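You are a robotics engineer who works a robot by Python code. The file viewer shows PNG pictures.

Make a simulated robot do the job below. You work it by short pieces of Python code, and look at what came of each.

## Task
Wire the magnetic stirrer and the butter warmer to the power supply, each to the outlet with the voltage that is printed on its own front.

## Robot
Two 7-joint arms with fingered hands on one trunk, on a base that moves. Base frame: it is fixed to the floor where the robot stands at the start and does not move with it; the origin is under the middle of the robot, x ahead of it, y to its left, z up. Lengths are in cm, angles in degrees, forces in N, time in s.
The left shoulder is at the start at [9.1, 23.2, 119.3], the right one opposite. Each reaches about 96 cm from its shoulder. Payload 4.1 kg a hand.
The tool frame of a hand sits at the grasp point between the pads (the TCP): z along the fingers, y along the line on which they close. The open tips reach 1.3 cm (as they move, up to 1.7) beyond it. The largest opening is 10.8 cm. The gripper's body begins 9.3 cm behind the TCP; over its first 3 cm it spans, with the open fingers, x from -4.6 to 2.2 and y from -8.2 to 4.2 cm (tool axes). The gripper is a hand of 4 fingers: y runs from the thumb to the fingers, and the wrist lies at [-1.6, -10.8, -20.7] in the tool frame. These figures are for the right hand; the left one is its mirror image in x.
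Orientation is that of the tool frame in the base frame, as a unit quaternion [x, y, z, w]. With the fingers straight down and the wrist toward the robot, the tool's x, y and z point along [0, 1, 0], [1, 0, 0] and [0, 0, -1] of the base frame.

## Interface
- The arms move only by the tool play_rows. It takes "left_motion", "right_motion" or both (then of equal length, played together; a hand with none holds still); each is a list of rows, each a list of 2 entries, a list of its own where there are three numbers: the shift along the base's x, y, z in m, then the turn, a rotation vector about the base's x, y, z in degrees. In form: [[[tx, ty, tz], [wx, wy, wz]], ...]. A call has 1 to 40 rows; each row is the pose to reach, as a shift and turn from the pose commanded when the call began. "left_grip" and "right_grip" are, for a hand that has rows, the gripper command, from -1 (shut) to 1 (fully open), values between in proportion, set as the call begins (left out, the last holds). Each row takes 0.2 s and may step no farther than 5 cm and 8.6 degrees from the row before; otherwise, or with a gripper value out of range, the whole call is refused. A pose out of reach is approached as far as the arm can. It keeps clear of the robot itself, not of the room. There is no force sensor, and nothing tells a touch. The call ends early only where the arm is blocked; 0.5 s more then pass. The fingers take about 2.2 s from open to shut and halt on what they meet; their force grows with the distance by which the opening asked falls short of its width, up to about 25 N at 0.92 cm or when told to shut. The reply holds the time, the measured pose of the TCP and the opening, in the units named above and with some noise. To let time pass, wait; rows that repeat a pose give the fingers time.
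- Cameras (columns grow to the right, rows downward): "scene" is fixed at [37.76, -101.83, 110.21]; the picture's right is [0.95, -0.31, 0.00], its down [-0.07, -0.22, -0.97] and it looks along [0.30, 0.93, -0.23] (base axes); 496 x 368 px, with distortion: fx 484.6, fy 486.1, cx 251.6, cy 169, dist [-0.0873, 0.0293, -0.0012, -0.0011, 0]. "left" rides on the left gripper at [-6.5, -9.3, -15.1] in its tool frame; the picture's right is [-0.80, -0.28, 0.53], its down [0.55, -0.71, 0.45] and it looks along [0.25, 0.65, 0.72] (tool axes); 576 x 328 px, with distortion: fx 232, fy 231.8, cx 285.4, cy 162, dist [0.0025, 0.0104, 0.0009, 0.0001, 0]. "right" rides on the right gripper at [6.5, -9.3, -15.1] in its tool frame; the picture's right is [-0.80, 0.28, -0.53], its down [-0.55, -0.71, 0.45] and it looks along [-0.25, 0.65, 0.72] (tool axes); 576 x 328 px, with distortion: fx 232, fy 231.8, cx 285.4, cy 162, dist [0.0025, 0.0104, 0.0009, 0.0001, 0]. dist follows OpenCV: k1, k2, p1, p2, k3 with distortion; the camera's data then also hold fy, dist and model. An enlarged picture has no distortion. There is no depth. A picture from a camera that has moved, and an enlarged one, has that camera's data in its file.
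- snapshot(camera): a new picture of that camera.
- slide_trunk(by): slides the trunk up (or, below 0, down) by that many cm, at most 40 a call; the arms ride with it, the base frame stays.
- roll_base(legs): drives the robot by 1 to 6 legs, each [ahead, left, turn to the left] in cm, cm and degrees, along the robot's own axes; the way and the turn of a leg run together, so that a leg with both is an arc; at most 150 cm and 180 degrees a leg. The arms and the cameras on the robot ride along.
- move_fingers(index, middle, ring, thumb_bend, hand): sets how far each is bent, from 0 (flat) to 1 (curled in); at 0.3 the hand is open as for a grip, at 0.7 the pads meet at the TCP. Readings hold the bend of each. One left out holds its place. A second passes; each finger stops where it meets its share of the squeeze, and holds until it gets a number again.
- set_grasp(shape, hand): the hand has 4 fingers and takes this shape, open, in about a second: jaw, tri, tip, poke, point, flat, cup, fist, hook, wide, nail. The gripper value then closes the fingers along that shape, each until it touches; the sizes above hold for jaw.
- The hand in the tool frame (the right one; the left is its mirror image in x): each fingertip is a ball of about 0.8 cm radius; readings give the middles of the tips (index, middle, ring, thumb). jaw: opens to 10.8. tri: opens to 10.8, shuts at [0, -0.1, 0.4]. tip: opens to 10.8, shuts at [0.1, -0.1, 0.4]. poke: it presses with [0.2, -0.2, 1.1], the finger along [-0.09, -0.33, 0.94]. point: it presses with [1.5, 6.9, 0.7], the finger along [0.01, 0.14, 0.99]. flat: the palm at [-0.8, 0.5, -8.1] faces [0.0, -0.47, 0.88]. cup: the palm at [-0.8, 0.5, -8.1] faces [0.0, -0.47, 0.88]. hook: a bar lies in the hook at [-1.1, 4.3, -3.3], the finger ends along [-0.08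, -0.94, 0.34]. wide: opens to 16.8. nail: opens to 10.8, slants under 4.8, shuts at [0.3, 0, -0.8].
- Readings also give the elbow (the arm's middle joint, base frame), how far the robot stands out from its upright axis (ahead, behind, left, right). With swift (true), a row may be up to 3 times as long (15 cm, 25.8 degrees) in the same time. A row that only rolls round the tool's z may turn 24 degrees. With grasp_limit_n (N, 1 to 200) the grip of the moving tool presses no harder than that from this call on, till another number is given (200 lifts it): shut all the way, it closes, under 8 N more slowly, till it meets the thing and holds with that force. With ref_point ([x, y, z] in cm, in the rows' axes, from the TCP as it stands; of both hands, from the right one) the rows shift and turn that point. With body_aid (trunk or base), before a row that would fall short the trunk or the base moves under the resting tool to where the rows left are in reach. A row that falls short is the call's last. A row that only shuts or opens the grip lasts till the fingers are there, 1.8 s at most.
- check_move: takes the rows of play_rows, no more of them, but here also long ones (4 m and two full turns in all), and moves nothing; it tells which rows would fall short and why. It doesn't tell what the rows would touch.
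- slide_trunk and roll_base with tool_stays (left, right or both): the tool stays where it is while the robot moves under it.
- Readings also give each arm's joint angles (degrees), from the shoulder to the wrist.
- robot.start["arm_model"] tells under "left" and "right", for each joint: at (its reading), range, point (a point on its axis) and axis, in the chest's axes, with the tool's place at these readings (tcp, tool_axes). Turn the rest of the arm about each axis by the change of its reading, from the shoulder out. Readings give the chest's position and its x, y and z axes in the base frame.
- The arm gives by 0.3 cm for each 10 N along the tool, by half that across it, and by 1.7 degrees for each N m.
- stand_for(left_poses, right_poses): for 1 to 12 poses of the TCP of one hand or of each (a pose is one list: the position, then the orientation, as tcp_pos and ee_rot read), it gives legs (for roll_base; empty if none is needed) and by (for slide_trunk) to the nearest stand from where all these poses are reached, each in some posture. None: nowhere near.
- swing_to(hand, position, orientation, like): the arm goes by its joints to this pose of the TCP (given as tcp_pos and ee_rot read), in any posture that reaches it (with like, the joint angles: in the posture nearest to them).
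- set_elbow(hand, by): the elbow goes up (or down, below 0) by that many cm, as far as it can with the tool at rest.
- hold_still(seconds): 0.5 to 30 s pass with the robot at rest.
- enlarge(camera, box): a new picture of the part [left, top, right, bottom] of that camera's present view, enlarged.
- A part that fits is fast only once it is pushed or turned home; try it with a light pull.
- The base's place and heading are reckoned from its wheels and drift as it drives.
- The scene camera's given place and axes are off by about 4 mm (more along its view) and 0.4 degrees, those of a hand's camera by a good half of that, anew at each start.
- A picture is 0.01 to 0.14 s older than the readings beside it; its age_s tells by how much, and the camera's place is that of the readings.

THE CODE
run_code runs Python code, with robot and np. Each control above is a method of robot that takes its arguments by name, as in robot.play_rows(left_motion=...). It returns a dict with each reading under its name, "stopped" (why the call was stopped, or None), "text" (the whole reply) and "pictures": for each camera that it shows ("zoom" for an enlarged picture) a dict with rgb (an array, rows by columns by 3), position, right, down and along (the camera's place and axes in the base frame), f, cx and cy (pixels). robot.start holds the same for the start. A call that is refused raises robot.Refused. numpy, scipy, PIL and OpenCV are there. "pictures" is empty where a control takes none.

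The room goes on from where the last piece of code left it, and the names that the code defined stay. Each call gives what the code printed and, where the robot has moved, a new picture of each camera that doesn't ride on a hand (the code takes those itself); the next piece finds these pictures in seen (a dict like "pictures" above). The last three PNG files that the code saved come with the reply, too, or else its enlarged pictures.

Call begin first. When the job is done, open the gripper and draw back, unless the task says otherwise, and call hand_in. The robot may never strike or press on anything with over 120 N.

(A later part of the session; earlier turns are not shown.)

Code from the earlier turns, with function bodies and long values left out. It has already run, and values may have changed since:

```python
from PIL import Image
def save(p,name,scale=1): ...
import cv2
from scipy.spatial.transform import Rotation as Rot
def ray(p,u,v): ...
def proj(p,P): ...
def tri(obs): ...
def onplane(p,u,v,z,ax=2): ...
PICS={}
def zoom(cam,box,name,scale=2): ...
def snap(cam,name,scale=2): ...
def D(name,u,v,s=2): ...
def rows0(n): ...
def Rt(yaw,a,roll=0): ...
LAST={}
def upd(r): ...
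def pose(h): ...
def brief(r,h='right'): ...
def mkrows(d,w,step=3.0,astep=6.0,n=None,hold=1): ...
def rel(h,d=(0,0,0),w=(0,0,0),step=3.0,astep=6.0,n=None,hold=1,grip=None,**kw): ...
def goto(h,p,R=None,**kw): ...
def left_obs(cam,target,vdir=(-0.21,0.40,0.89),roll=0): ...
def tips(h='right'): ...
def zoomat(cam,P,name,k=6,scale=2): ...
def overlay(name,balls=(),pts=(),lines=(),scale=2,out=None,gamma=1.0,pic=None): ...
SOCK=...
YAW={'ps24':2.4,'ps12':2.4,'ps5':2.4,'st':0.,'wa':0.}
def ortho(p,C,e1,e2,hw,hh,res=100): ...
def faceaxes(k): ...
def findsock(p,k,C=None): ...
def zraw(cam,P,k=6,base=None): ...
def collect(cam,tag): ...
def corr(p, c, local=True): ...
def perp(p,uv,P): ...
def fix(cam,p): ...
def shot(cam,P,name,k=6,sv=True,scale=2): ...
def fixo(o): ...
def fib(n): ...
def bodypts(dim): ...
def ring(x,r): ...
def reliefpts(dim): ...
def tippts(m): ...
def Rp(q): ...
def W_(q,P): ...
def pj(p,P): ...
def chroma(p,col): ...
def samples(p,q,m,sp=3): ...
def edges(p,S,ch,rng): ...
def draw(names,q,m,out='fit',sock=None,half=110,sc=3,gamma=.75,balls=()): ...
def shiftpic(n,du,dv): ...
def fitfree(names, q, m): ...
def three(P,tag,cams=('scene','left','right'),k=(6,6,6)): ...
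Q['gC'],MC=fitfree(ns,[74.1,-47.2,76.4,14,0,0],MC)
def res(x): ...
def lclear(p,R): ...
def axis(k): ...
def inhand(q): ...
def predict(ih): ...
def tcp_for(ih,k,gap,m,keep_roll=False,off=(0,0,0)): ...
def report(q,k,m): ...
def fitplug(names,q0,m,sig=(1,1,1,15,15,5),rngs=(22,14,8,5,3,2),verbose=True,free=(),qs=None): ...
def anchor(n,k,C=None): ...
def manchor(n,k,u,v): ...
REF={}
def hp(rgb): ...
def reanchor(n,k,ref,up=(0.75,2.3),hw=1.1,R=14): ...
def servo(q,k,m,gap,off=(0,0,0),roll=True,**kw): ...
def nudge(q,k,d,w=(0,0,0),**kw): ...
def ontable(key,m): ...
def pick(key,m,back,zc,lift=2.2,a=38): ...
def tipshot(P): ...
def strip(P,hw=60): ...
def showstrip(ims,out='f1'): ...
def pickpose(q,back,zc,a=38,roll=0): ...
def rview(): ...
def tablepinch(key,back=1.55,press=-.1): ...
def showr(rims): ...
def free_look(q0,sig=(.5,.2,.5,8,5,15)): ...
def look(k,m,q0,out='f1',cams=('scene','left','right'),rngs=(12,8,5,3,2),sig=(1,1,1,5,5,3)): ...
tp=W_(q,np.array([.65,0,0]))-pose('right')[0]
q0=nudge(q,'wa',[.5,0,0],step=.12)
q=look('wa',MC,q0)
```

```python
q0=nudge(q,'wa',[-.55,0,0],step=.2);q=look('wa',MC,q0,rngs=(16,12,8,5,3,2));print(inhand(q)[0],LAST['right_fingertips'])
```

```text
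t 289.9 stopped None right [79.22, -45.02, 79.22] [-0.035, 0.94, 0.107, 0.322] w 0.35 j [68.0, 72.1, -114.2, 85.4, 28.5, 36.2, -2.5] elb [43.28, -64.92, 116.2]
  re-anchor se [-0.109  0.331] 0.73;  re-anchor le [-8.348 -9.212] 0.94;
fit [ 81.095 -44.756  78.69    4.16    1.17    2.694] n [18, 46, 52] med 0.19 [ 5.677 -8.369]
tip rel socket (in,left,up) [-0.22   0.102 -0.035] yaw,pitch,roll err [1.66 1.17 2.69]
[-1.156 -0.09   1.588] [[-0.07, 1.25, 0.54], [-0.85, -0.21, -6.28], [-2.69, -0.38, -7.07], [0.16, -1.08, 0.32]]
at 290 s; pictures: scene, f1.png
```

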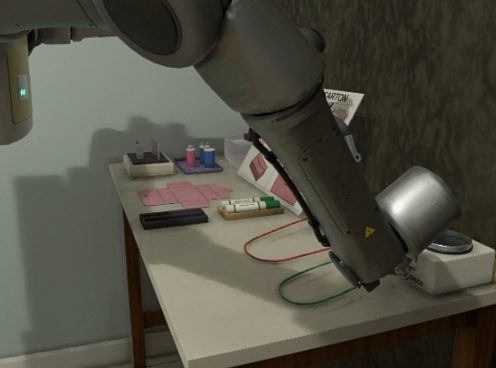

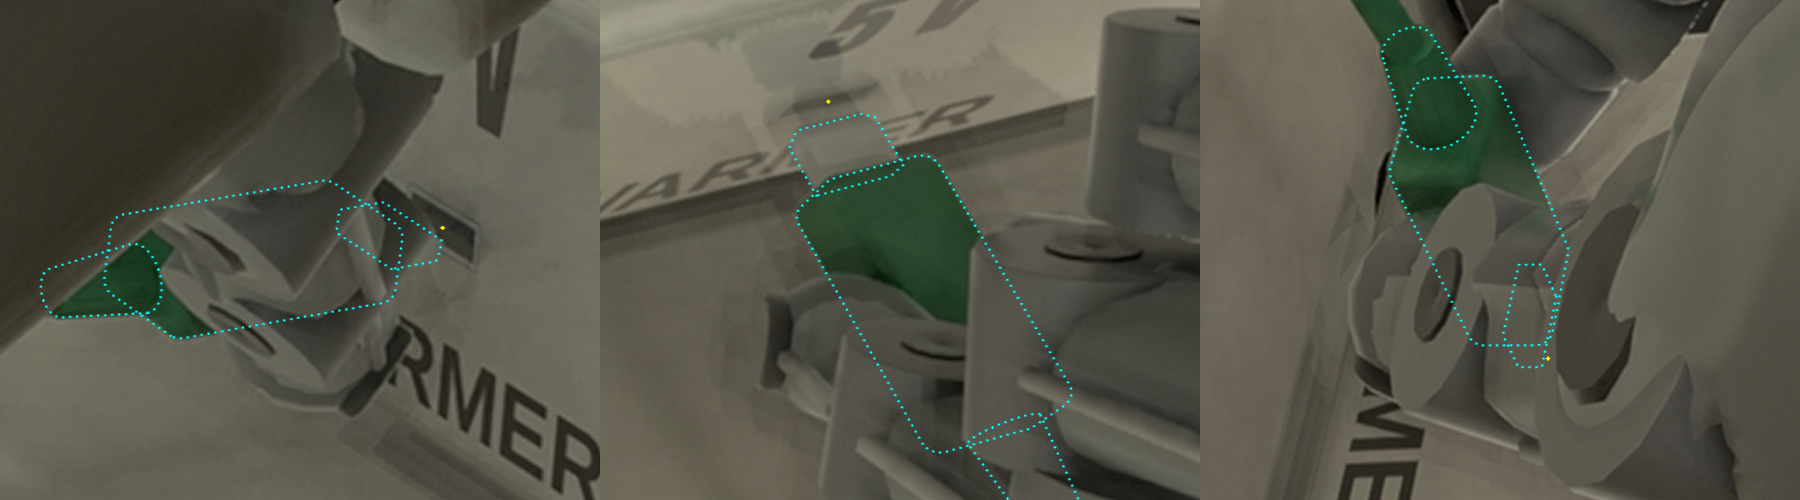

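```python
tp=W_(q,np.array([.65,0,0]))-pose('right')[0]
q0=nudge(q,'wa',[-.3,-.1,.03],w=(-2,-1.1,-1.6),n=3,hold=1,ref_point=list(tp))
q0=nudge(q0,'wa',[.3,0,0],step=.1);q=look('wa',MC,q0,rngs=(16,12,8,5,3,2))
```

```text
t 291.2 stopped None right [78.8, -45.07, 79.34] [-0.029, 0.94, 0.085, 0.329] w 0.35 j [67.3, 73.8, -112.4, 89.3, 28.7, 30.8, -4.4] elb [42.47, -65.45, 116.67]
t 293.1 stopped None right [79.07, -45.07, 79.31] [-0.029, 0.94, 0.085, 0.329] w 0.35 j [67.4, 73.3, -112.5, 88.5, 28.7, 31.2, -4.0] elb [42.51, -65.19, 116.52]
  re-anchor se [-0.324  0.469] 0.72;  re-anchor le [-7.989 -8.871] 0.93;
fit [ 81.022 -44.899  78.732   2.285   0.492   0.949] n [33, 45, 51] med 0.25 [-0.566 -7.365]
tip rel socket (in,left,up) [-0.299 -0.059  0.015] yaw,pitch,roll err [-0.21  0.49  0.95]
at 293 s; pictures: scene, f1.png
```

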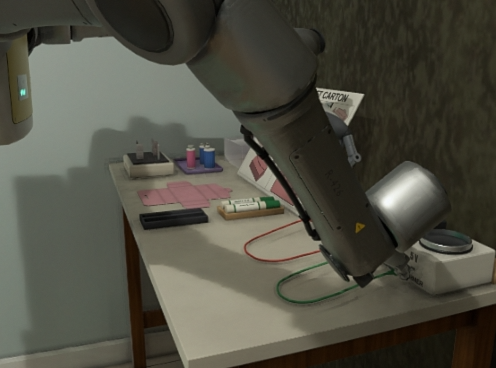

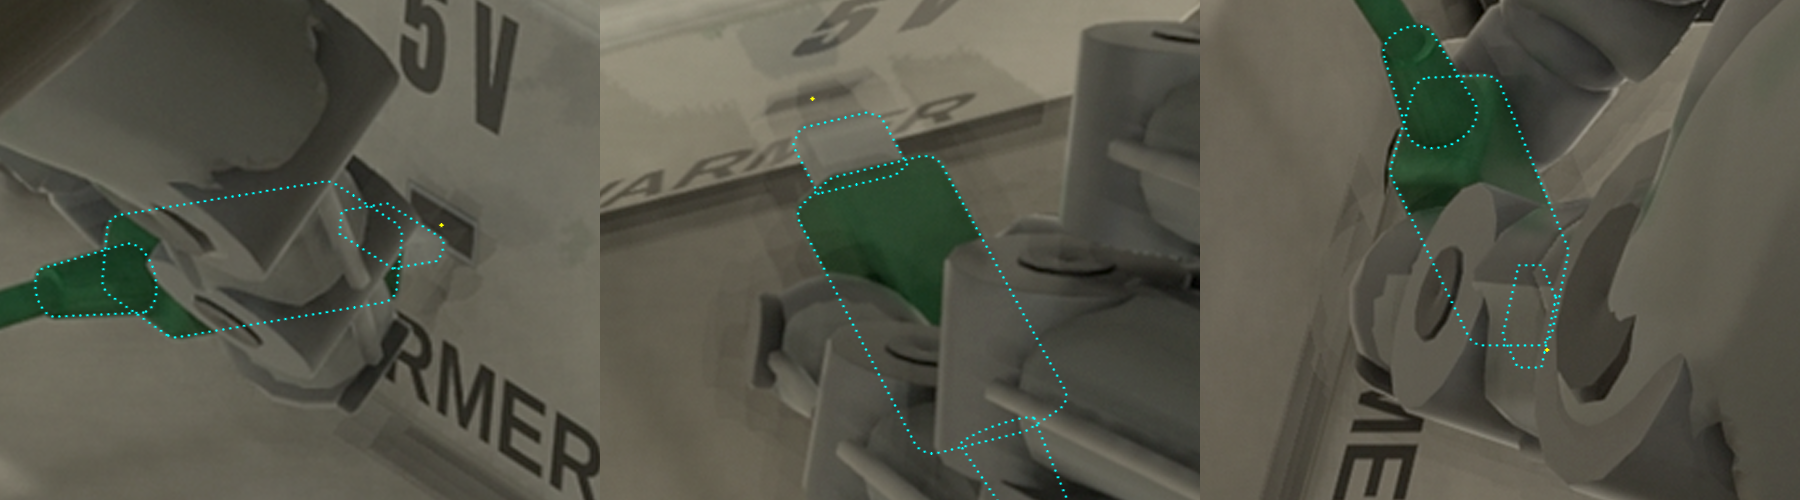

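```python
q0=nudge(q,'wa',[.24,.03,-.015],step=.1);q=look('wa',MC,q0)
```

```text
t 294.8 stopped None right [79.38, -45.12, 79.25] [-0.029, 0.94, 0.085, 0.329] w 0.33 j [67.5, 73.0, -112.6, 88.0, 28.7, 31.3, -3.8] elb [42.68, -65.16, 116.46]
  re-anchor se [-0.13   0.173] 0.69;  re-anchor le [-8.67  -7.957] 0.91;
fit [ 81.265 -44.885  78.741   1.164  -0.516   0.973] n [34, 45, 51] med 0.22 [ 1.942 -0.118]
tip rel socket (in,left,up) [-0.055 -0.068  0.035] yaw,pitch,roll err [-1.34 -0.52  0.97]
at 295 s; pictures: scene, f1.png
```

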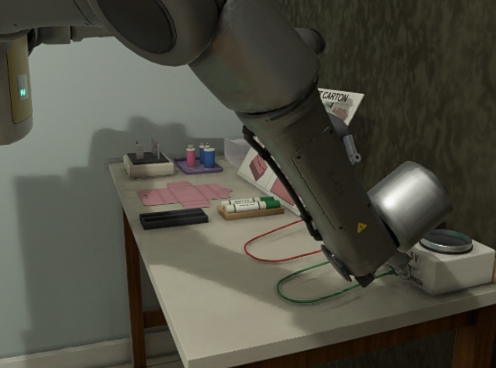

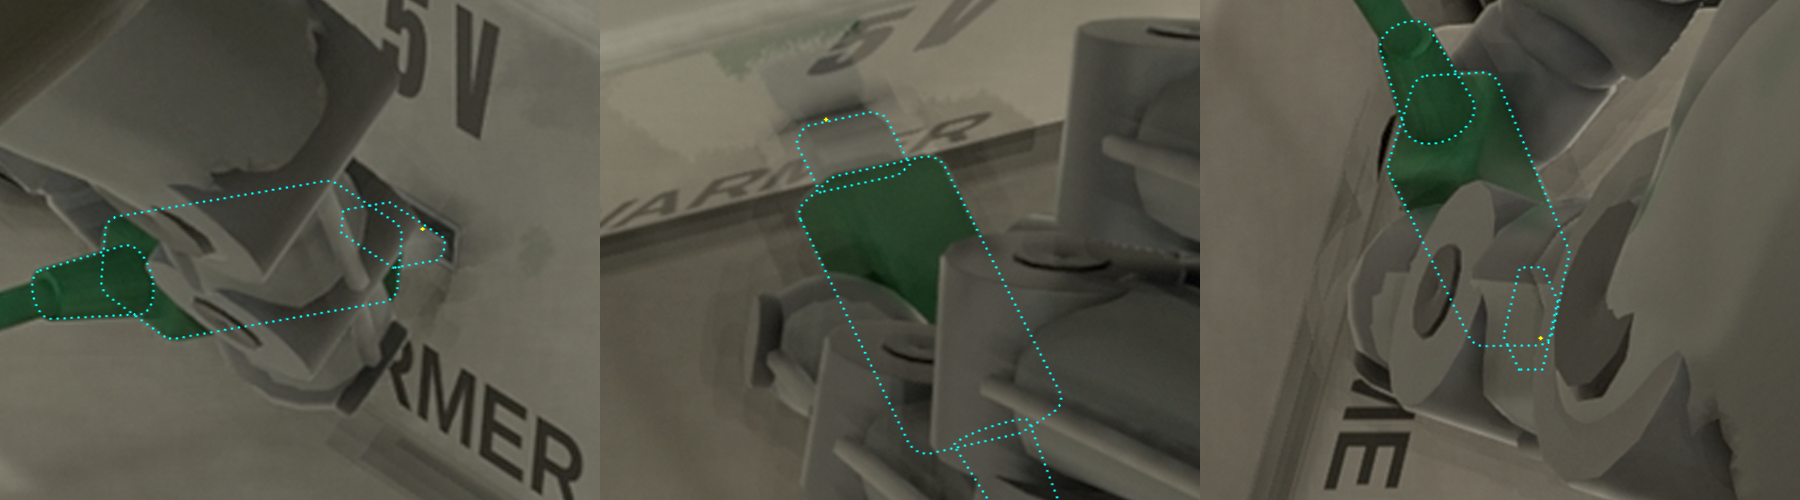

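```python
q0=nudge(q,'wa',[0,.05,-.025],hold=1)
q0=nudge(q0,'wa',[.17,0,0],step=.06);q=look('wa',MC,q0)
```

```text
t 295.7 stopped None right [79.39, -45.1, 79.22] [-0.029, 0.94, 0.085, 0.329] w 0.33 j [67.5, 72.9, -112.5, 87.9, 28.7, 31.3, -3.8] elb [42.52, -65.08, 116.3]
t 297.4 stopped None right [79.52, -45.08, 79.24] [-0.029, 0.94, 0.085, 0.329] w 0.49 j [67.6, 72.9, -112.6, 87.8, 28.6, 31.4, -3.6] elb [42.78, -65.31, 116.62]
  re-anchor se [0.098 0.021] 0.67;  re-anchor le [-8.261 -9.15 ] 0.9;
fit [ 81.306 -44.857  78.732   2.261   0.726   0.562] n [33, 43, 52] med 0.24 [5.838 0.657]
tip rel socket (in,left,up) [-0.012 -0.029  0.012] yaw,pitch,roll err [-0.24  0.73  0.56]
at 297 s; pictures: scene, f1.png
```

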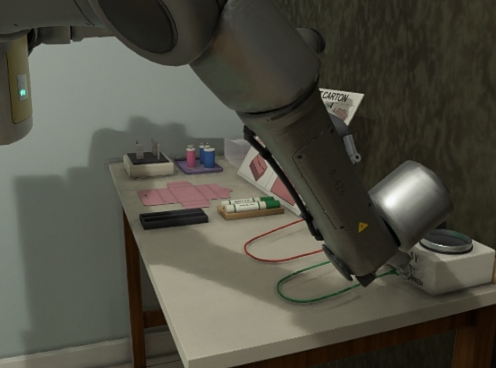

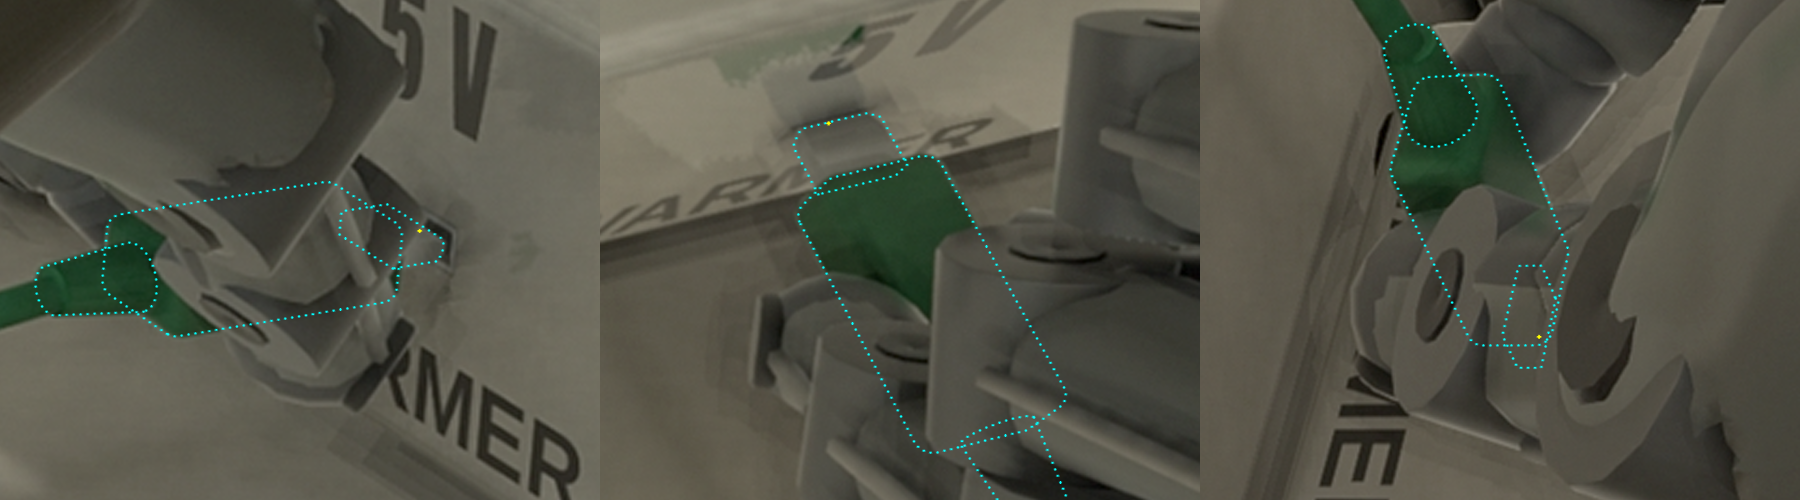

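```python
def close(names,q,m,k,out='f1',hw=1.1,slot=(.97,.36)):
    rows=[]
    for ov in (0,1):
        ims=[]
        for n in names:
            p=PICS[n];c=pj(p,SOCK[k][None]-.2*axis(k))[0];h=p['f']/np.dot(SOCK[k]-p['position'],p['along'])*hw;s=300/h
            M=np.array([[s,0,300-s*c[0]],[0,s,220-s*c[1]]]);a=cv2.warpAffine(p['rgb'],M,(600,440),flags=cv2.INTER_CUBIC).astype(float)
            lo,hi=np.percentile(a,[1,99.5]);im=np.clip((a-lo)/(hi-lo),0,1);im=(255*im**.9).astype(np.uint8)
            if ov:
                Tm=lambda P:np.round((pj(p,P)*s+M[:,2])*16).astype(np.int32)
                e1,e2=faceaxes(k);cv2.polylines(im,[Tm(np.array([SOCK[k]+a*e1*slot[0]/2+b*e2*slot[1]/2 for a,b in [(-1,-1),(1,-1),(1,1),(-1,1)]]))],True,(255,255,0),1,cv2.LINE_AA,4)
                t=m['tip']
                for x,c_ in [(0,0),(t[0]-.1,0),(t[0],.07)]:
                    cv2.polylines(im,[Tm(W_(q,np.array([[x,a*(t[1]/2-c_),b*(t[2]/2-c_)] for a,b in [(-1,-1),(1,-1),(1,1),(-1,1)]])))],True,(0,255,255),1,cv2.LINE_AA,4)
            ims.append(im)
        rows.append(np.hstack(ims))
    Image.fromarray(np.vstack(rows)).save(out+'.png')
close(['se','le'],q,MC,'wa')
```

```text
at 297 s; pictures: f1.png
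```

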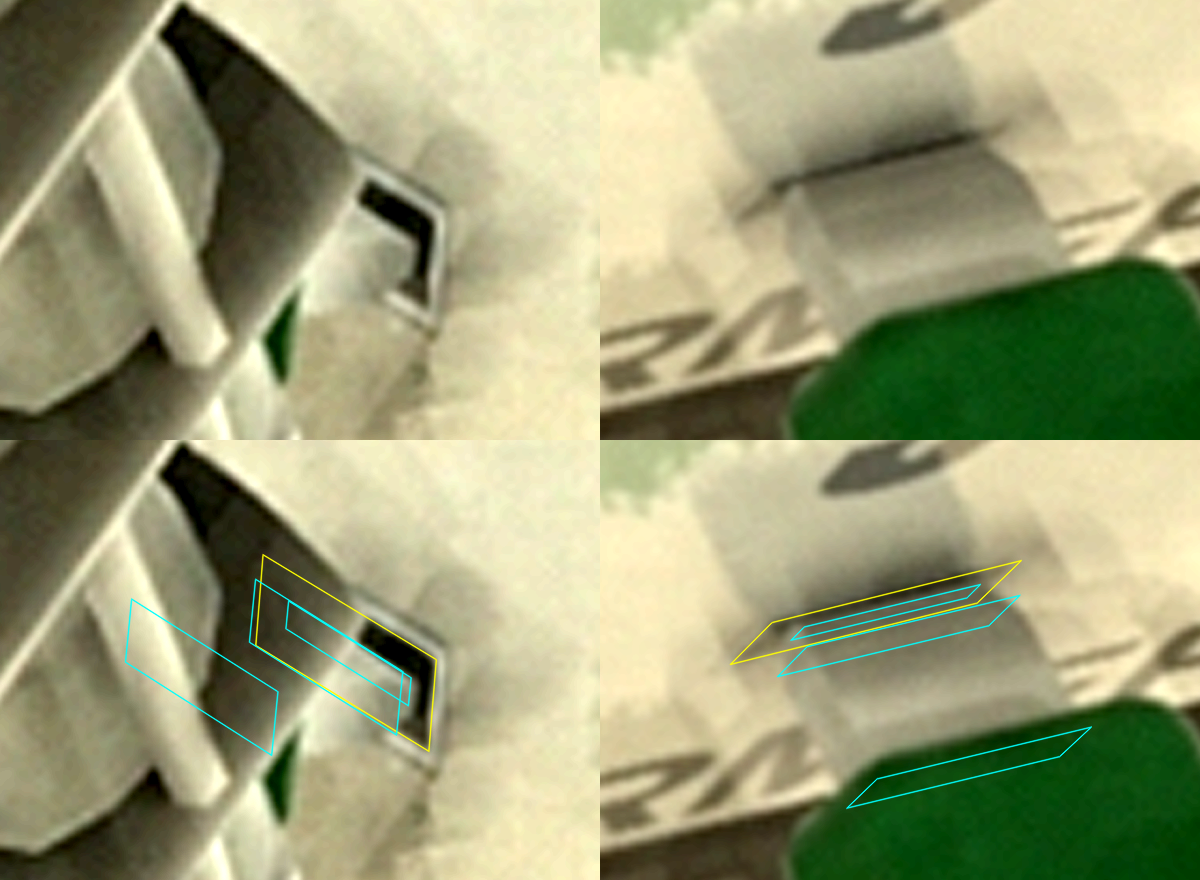

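```python
def wiggle(k,fwd,rad,n=8,hold=2):
    Rz=Rot.from_euler('z',YAW[k],degrees=True);rows=[]
    for i in range(n):
        t=2*np.pi*i/n;rows.append([list(Rz.apply([fwd*(i+1)/n,rad*np.cos(t),rad*np.sin(t)])/100),[0,0,0]])
    rows+=[[list(Rz.apply([fwd,0,0])/100),[0,0,0]]]*hold
    r=upd(robot.play_rows(right_motion=rows));brief(r)
wiggle('wa',.08,.08);q=look('wa',MC,q,out='f2');close(['se','le'],q,MC,'wa')
```

```text
t 299.9 stopped None right [79.66, -45.09, 79.21] [-0.03, 0.94, 0.086, 0.329] w 0.49 j [67.6, 72.7, -112.7, 87.3, 28.5, 31.8, -3.4] elb [42.98, -65.03, 116.46]
  re-anchor se [-0.32   0.435] 0.66;  re-anchor le [-8.561 -7.842] 0.82;
fit [ 81.388 -44.867  78.737   2.801  -0.135   0.825] n [34, 44, 51] med 0.24 [6.723 0.43 ]
tip rel socket (in,left,up) [ 0.068 -0.037  0.027] yaw,pitch,roll err [ 0.3  -0.14  0.83]
at 300 s; pictures: scene, f2.png, f1.png
```

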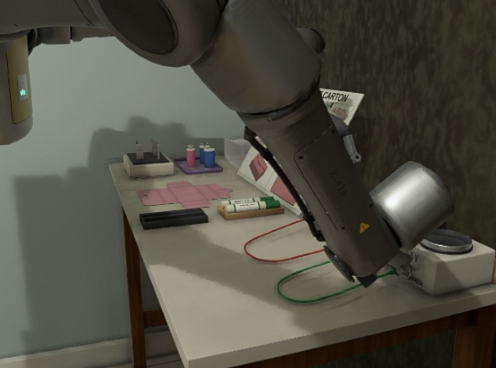

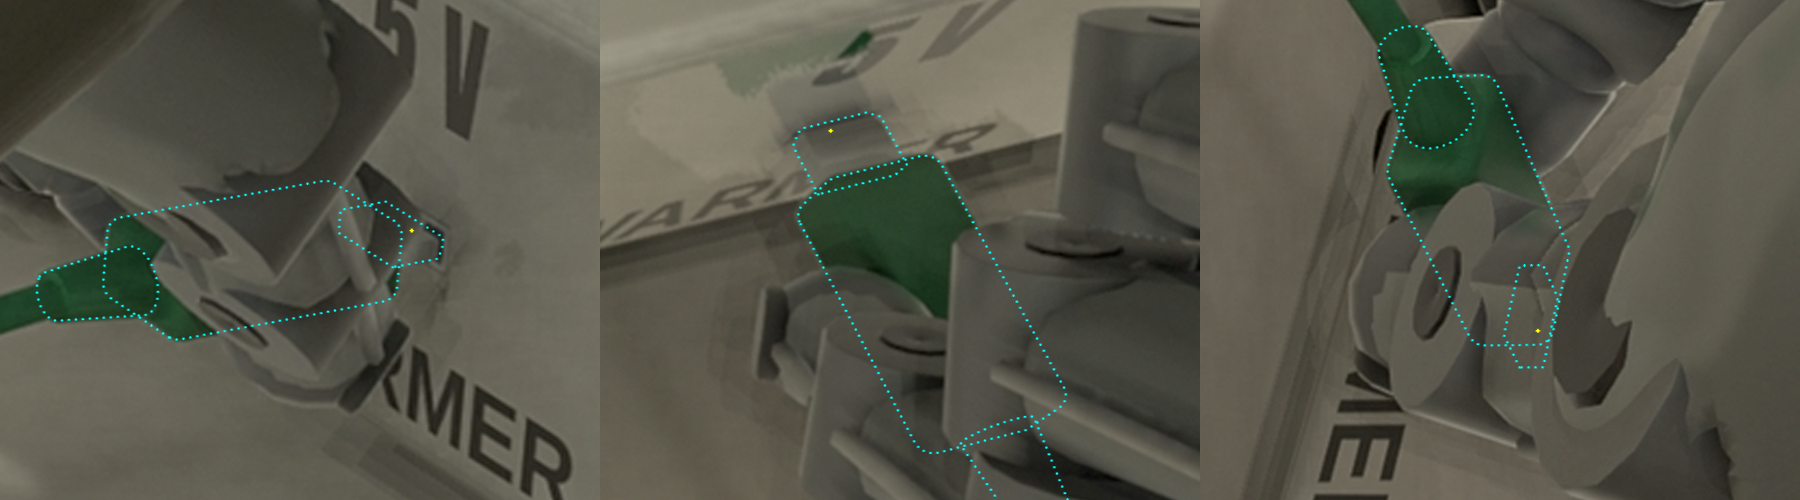

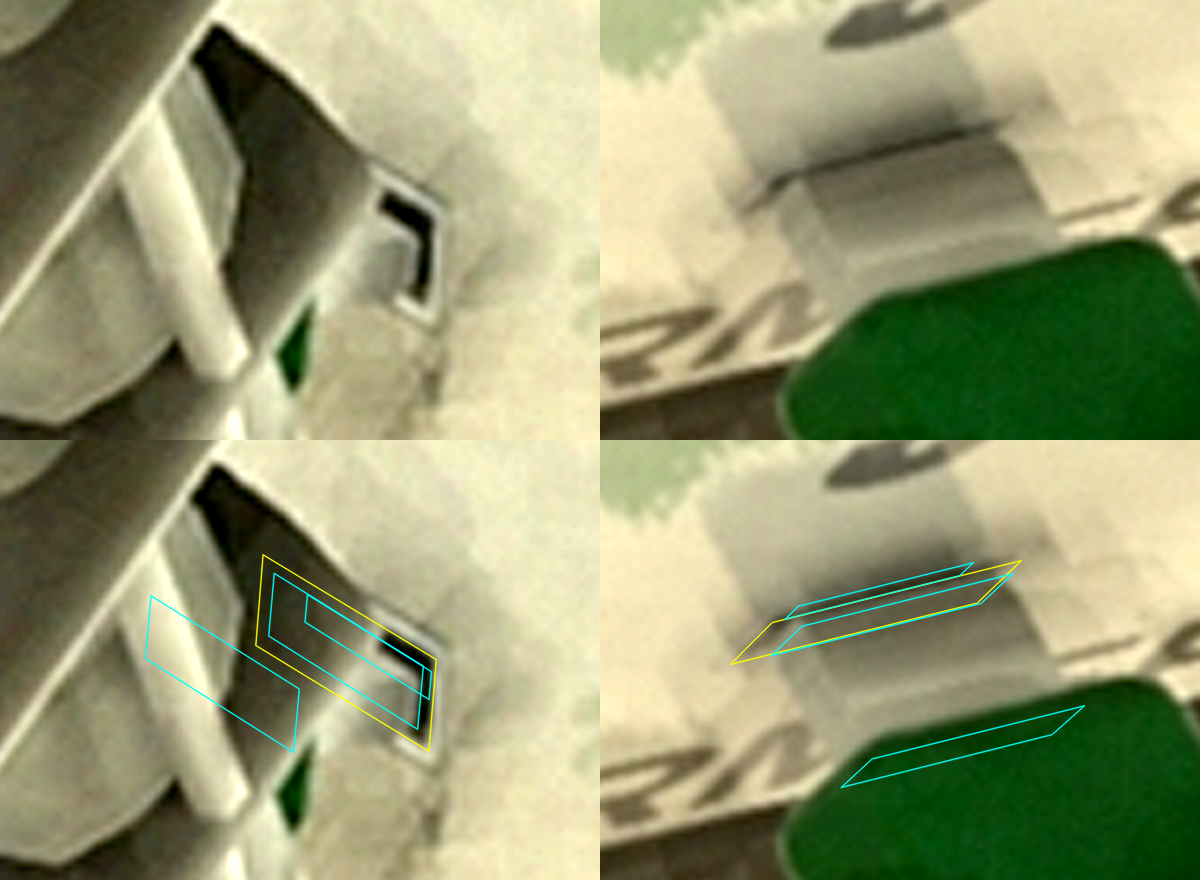

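```python
wiggle('wa',.25,.05);q0=q.copy();q0[:3]+=.1*axis('wa');q=look('wa',MC,q0)
```

```text
t 302.4 stopped None right [79.66, -45.03, 79.18] [-0.03, 0.94, 0.084, 0.329] w 0.46 j [67.8, 72.6, -112.7, 87.3, 28.4, 31.6, -3.1] elb [43.02, -65.14, 115.98]
  re-anchor se [-0.294  0.42 ] 0.69;  re-anchor le [-8.298 -9.038] 0.81;
fit [ 81.402 -44.737  78.756   3.412   2.159   0.707] n [32, 41, 49] med 0.23 [-0.489 -1.254]
tip rel socket (in,left,up) [0.088 0.099 0.02 ] yaw,pitch,roll err [0.91 2.16 0.71]
at 302 s; pictures: scene, f1.png
```

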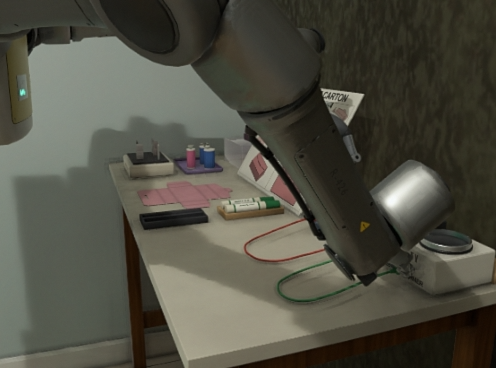

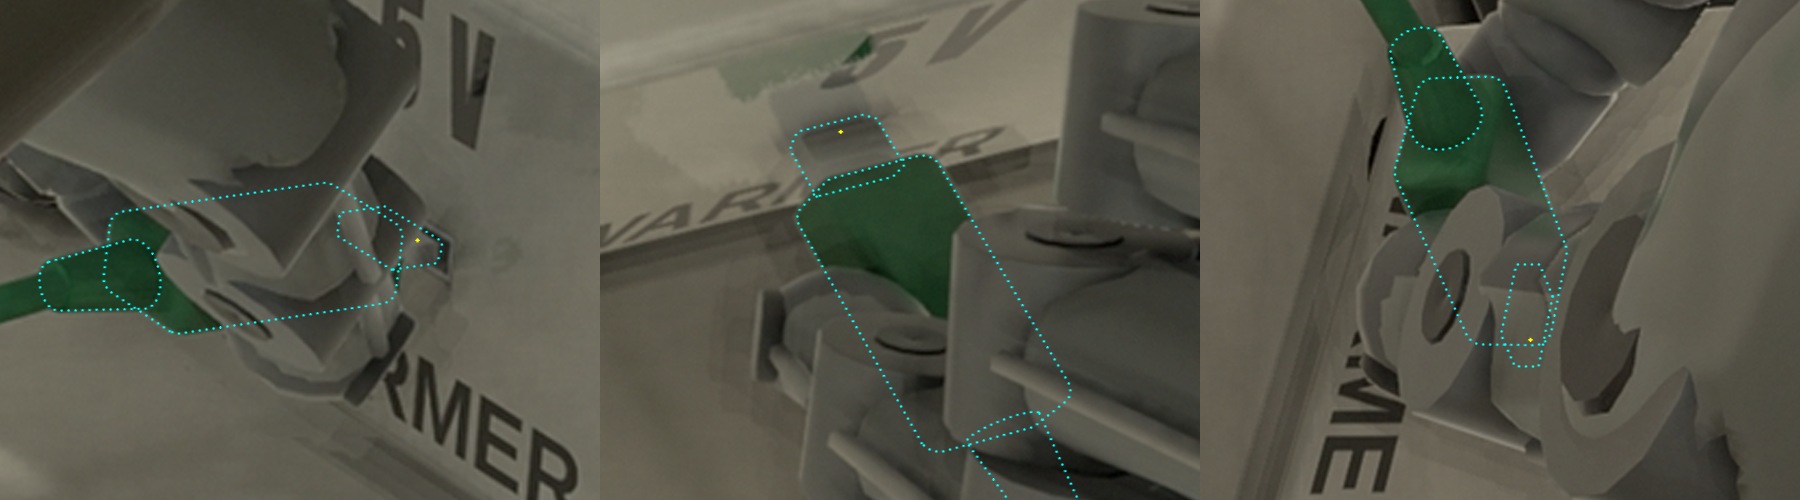

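```python
close(['se','le'],q,MC,'wa',out='f3')
q0=nudge(q,'wa',[.05,-.12,-.03],step=.05,hold=2);q=look('wa',MC,q,out='f2');close(['se','le'],q,MC,'wa')
```

```text
t 303.9 stopped None right [79.74, -45.21, 79.35] [-0.03, 0.94, 0.085, 0.328] w 0.51 j [67.8, 72.4, -112.9, 86.8, 28.3, 32.1, -3.0] elb [43.17, -65.11, 116.31]
  re-anchor se [-0.282  0.406] 0.67;  re-anchor le [-8.262 -8.985] 0.75;
fit [ 81.459 -44.764  78.756   3.192   2.596   1.202] n [33, 40, 49] med 0.22 [ 6.039 -3.868]
tip rel socket (in,left,up) [0.144 0.067 0.014] yaw,pitch,roll err [0.69 2.6  1.2 ]
at 304 s; pictures: scene, f3.png, f2.png, f1.png
```

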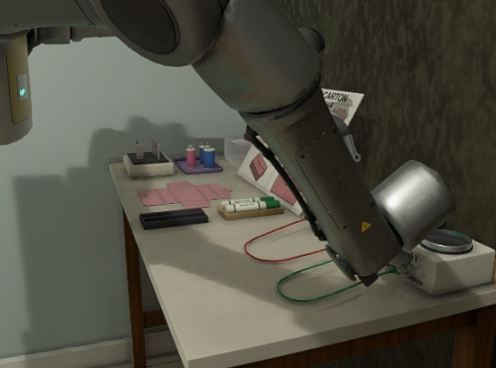

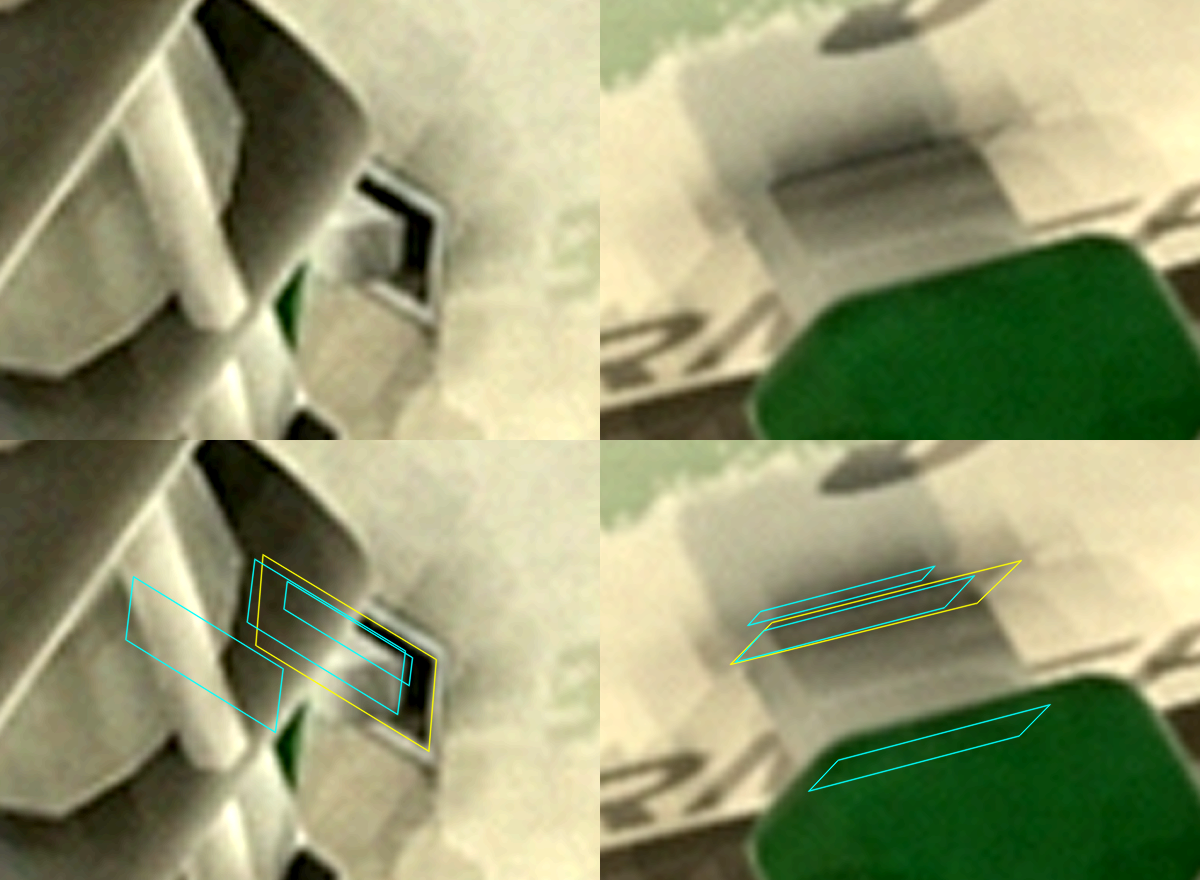

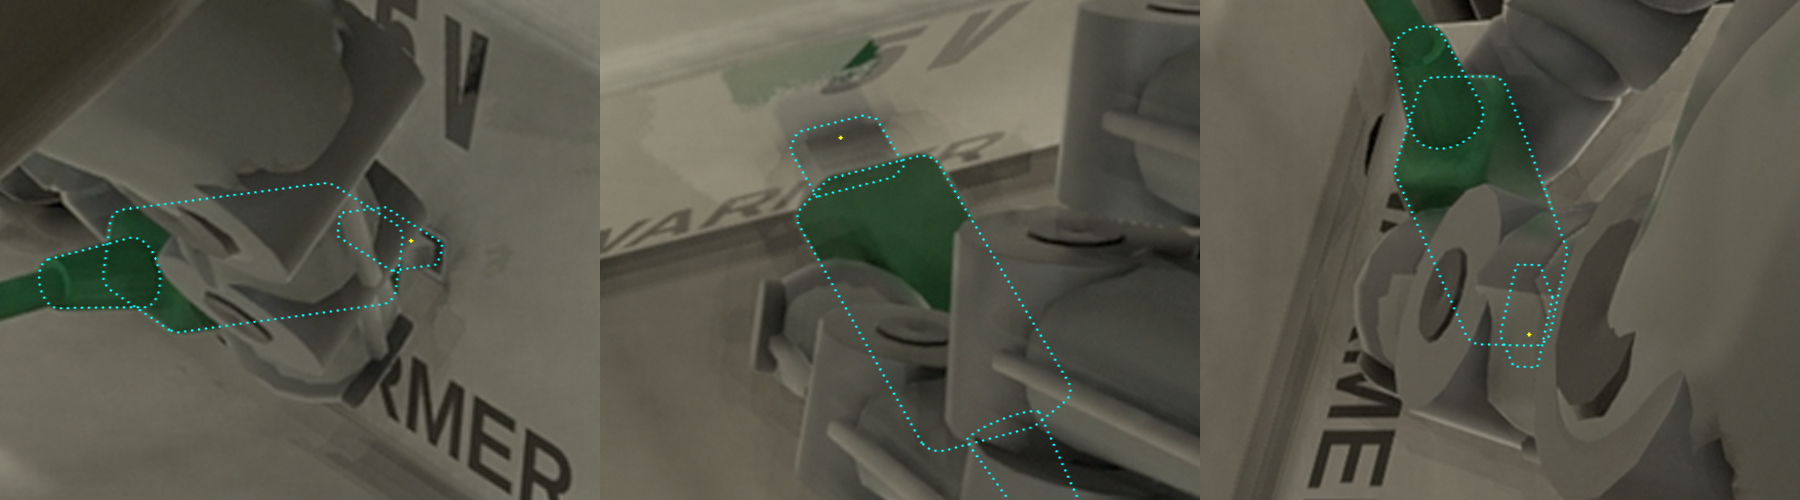

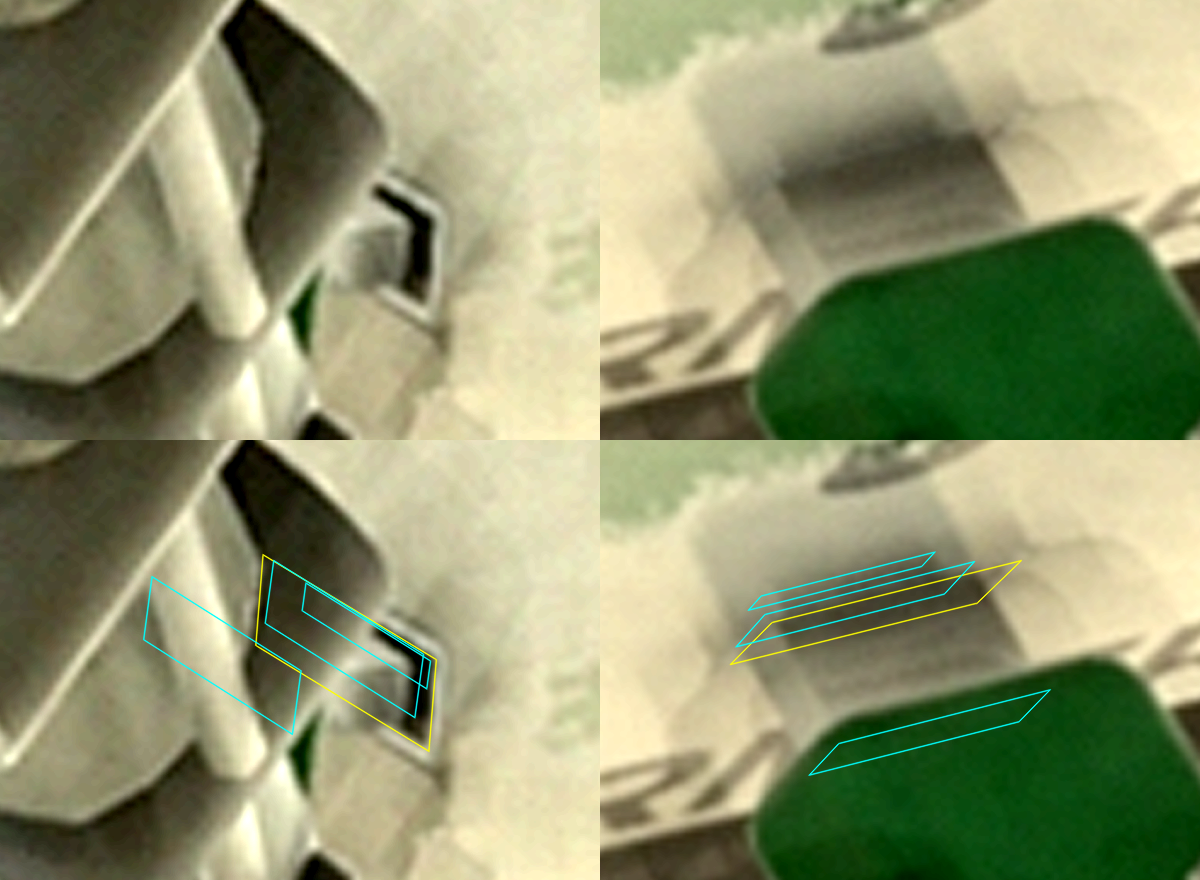

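```python
q0=nudge(q,'wa',[.2,-.06,-.11],step=.07,hold=2);q0=q.copy();q0[:3]+=.15*axis('wa');q=look('wa',MC,q0)
```

```text
t 305.6 stopped None right [79.8, -45.13, 79.23] [-0.031, 0.94, 0.086, 0.329] w 0.48 j [67.8, 72.1, -113.0, 86.3, 28.3, 32.4, -2.9] elb [43.46, -64.83, 116.16]
  re-anchor se [-0.177  0.438] 0.65;  re-anchor le [ -9.397 -11.073] 0.75;
fit [ 81.548 -44.789  78.701   4.134   0.931   1.146] n [34, 39, 52] med 0.26 [ 6.416 -7.231]
tip rel socket (in,left,up) [ 0.232  0.049 -0.022] yaw,pitch,roll err [1.63 0.93 1.15]
at 306 s; pictures: scene, f1.png
```

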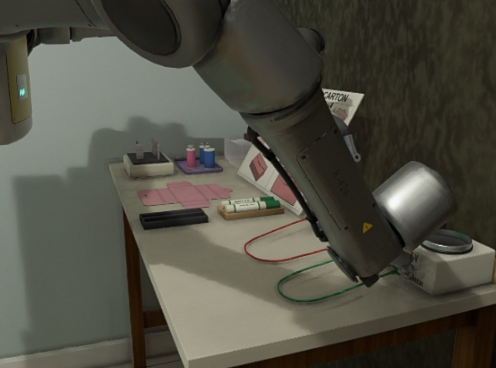

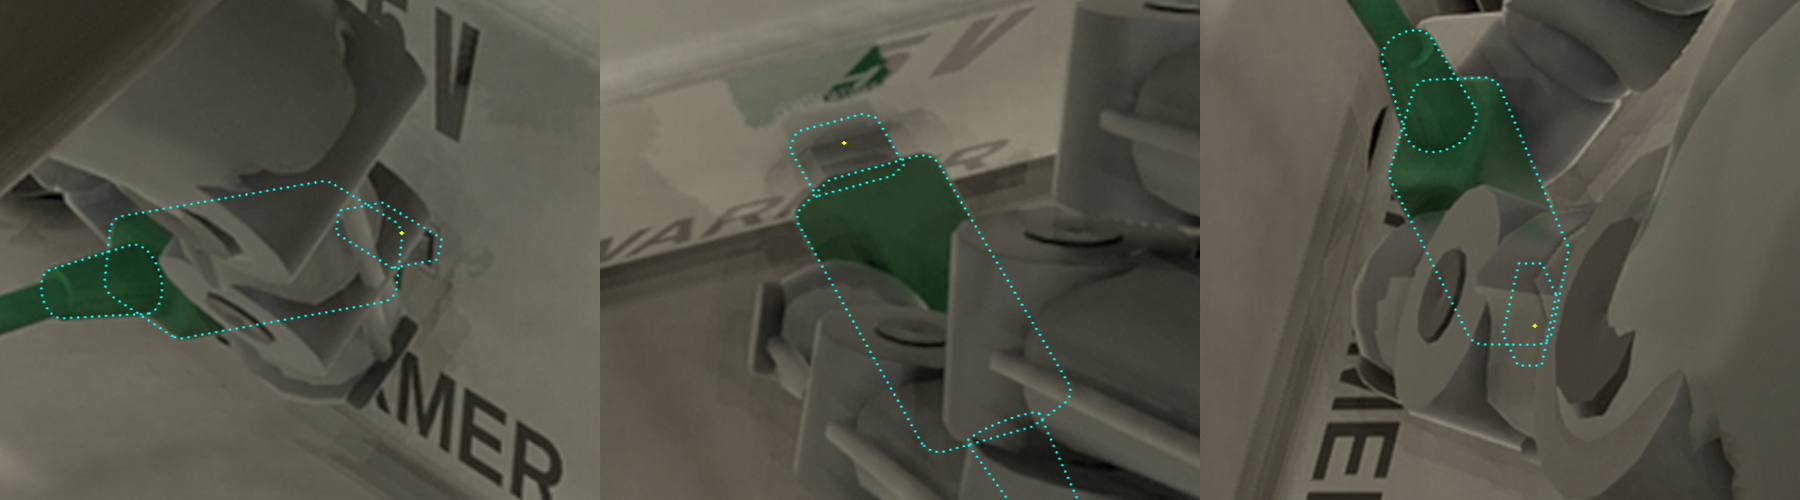

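```python
q0=nudge(q,'wa',[.35,.03,-.02],step=.08,hold=2);q0=q.copy();q0[:3]+=.2*axis('wa');q=look('wa',MC,q0)
```

```text
t 307.5 stopped None right [80.24, -45.07, 79.23] [-0.03, 0.94, 0.086, 0.33] w 0.48 j [69.9, 71.7, -115.7, 86.4, 31.0, 32.8, -4.4] elb [43.77, -64.49, 116.77]
  re-anchor se [1.613 0.474] 0.58;  re-anchor le [-10.656 -12.806] 0.81;
fit [ 81.794 -44.808  78.735   3.474   0.283   1.189] n [33, 39, 49] med 0.24 [-0.224 -5.271]
tip rel socket (in,left,up) [0.477 0.012 0.02 ] yaw,pitch,roll err [0.97 0.28 1.19]
at 308 s; pictures: scene, f1.png
```

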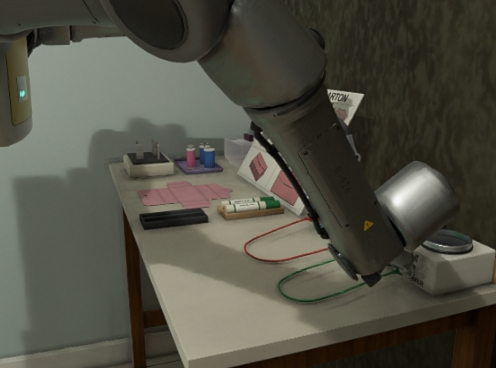

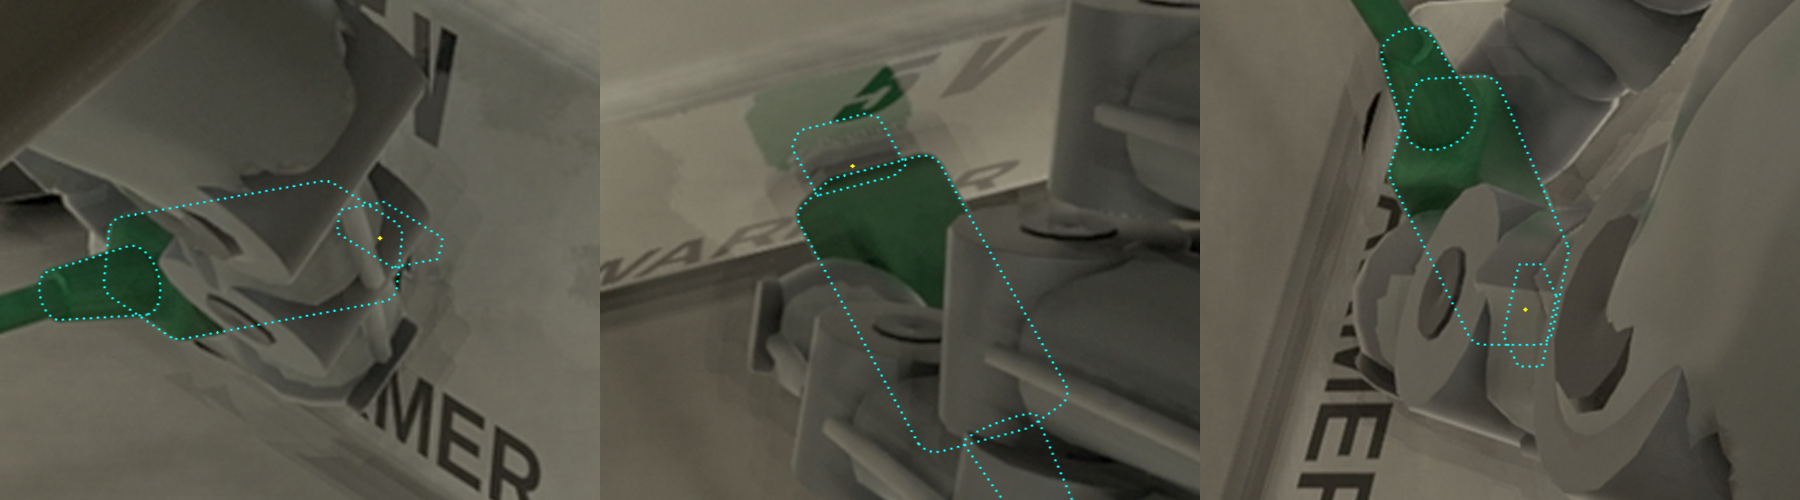

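```python
q0=nudge(q,'wa',[.3,0,-.01],step=.08,hold=2);q0=q.copy();q0[:3]+=.15*axis('wa');q=look('wa',MC,q0,out='f2')
q0=nudge(q,'wa',[.2,0,0],step=.08,hold=2);q=look('wa',MC,q)
```

```text
t 309.2 stopped None right [80.32, -45.07, 79.15] [-0.031, 0.94, 0.086, 0.328] w 0.48 j [70.0, 71.2, -115.9, 85.6, 30.9, 33.3, -4.0] elb [44.03, -64.71, 116.56]
  re-anchor se [2.021 0.632] 0.6;  re-anchor le [-10.351 -13.038] 0.79;
fit [ 81.94  -44.794  78.709   3.643  -0.237   1.318] n [34, 16, 51] med 0.24 [3.425 2.788]
tip rel socket (in,left,up) [0.623 0.022 0.   ] yaw,pitch,roll err [ 1.14 -0.24  1.32]
t 310.7 stopped None right [80.36, -45.06, 79.13] [-0.031, 0.94, 0.086, 0.328] w 0.48 j [70.0, 71.1, -116.0, 85.4, 30.9, 33.4, -3.9] elb [44.2, -64.07, 116.4]
  re-anchor se [2.02  0.623] 0.59;  re-anchor le [-11.193 -12.219] 0.79;
fit [ 81.942 -44.815  78.721   3.049  -1.155   1.286] n [36, 16, 53] med 0.24 [3.071 2.928]
tip rel socket (in,left,up) [ 0.625 -0.006  0.023] yaw,pitch,roll err [ 0.55 -1.15  1.29]
at 311 s; pictures: scene, f2.png, f1.png
```

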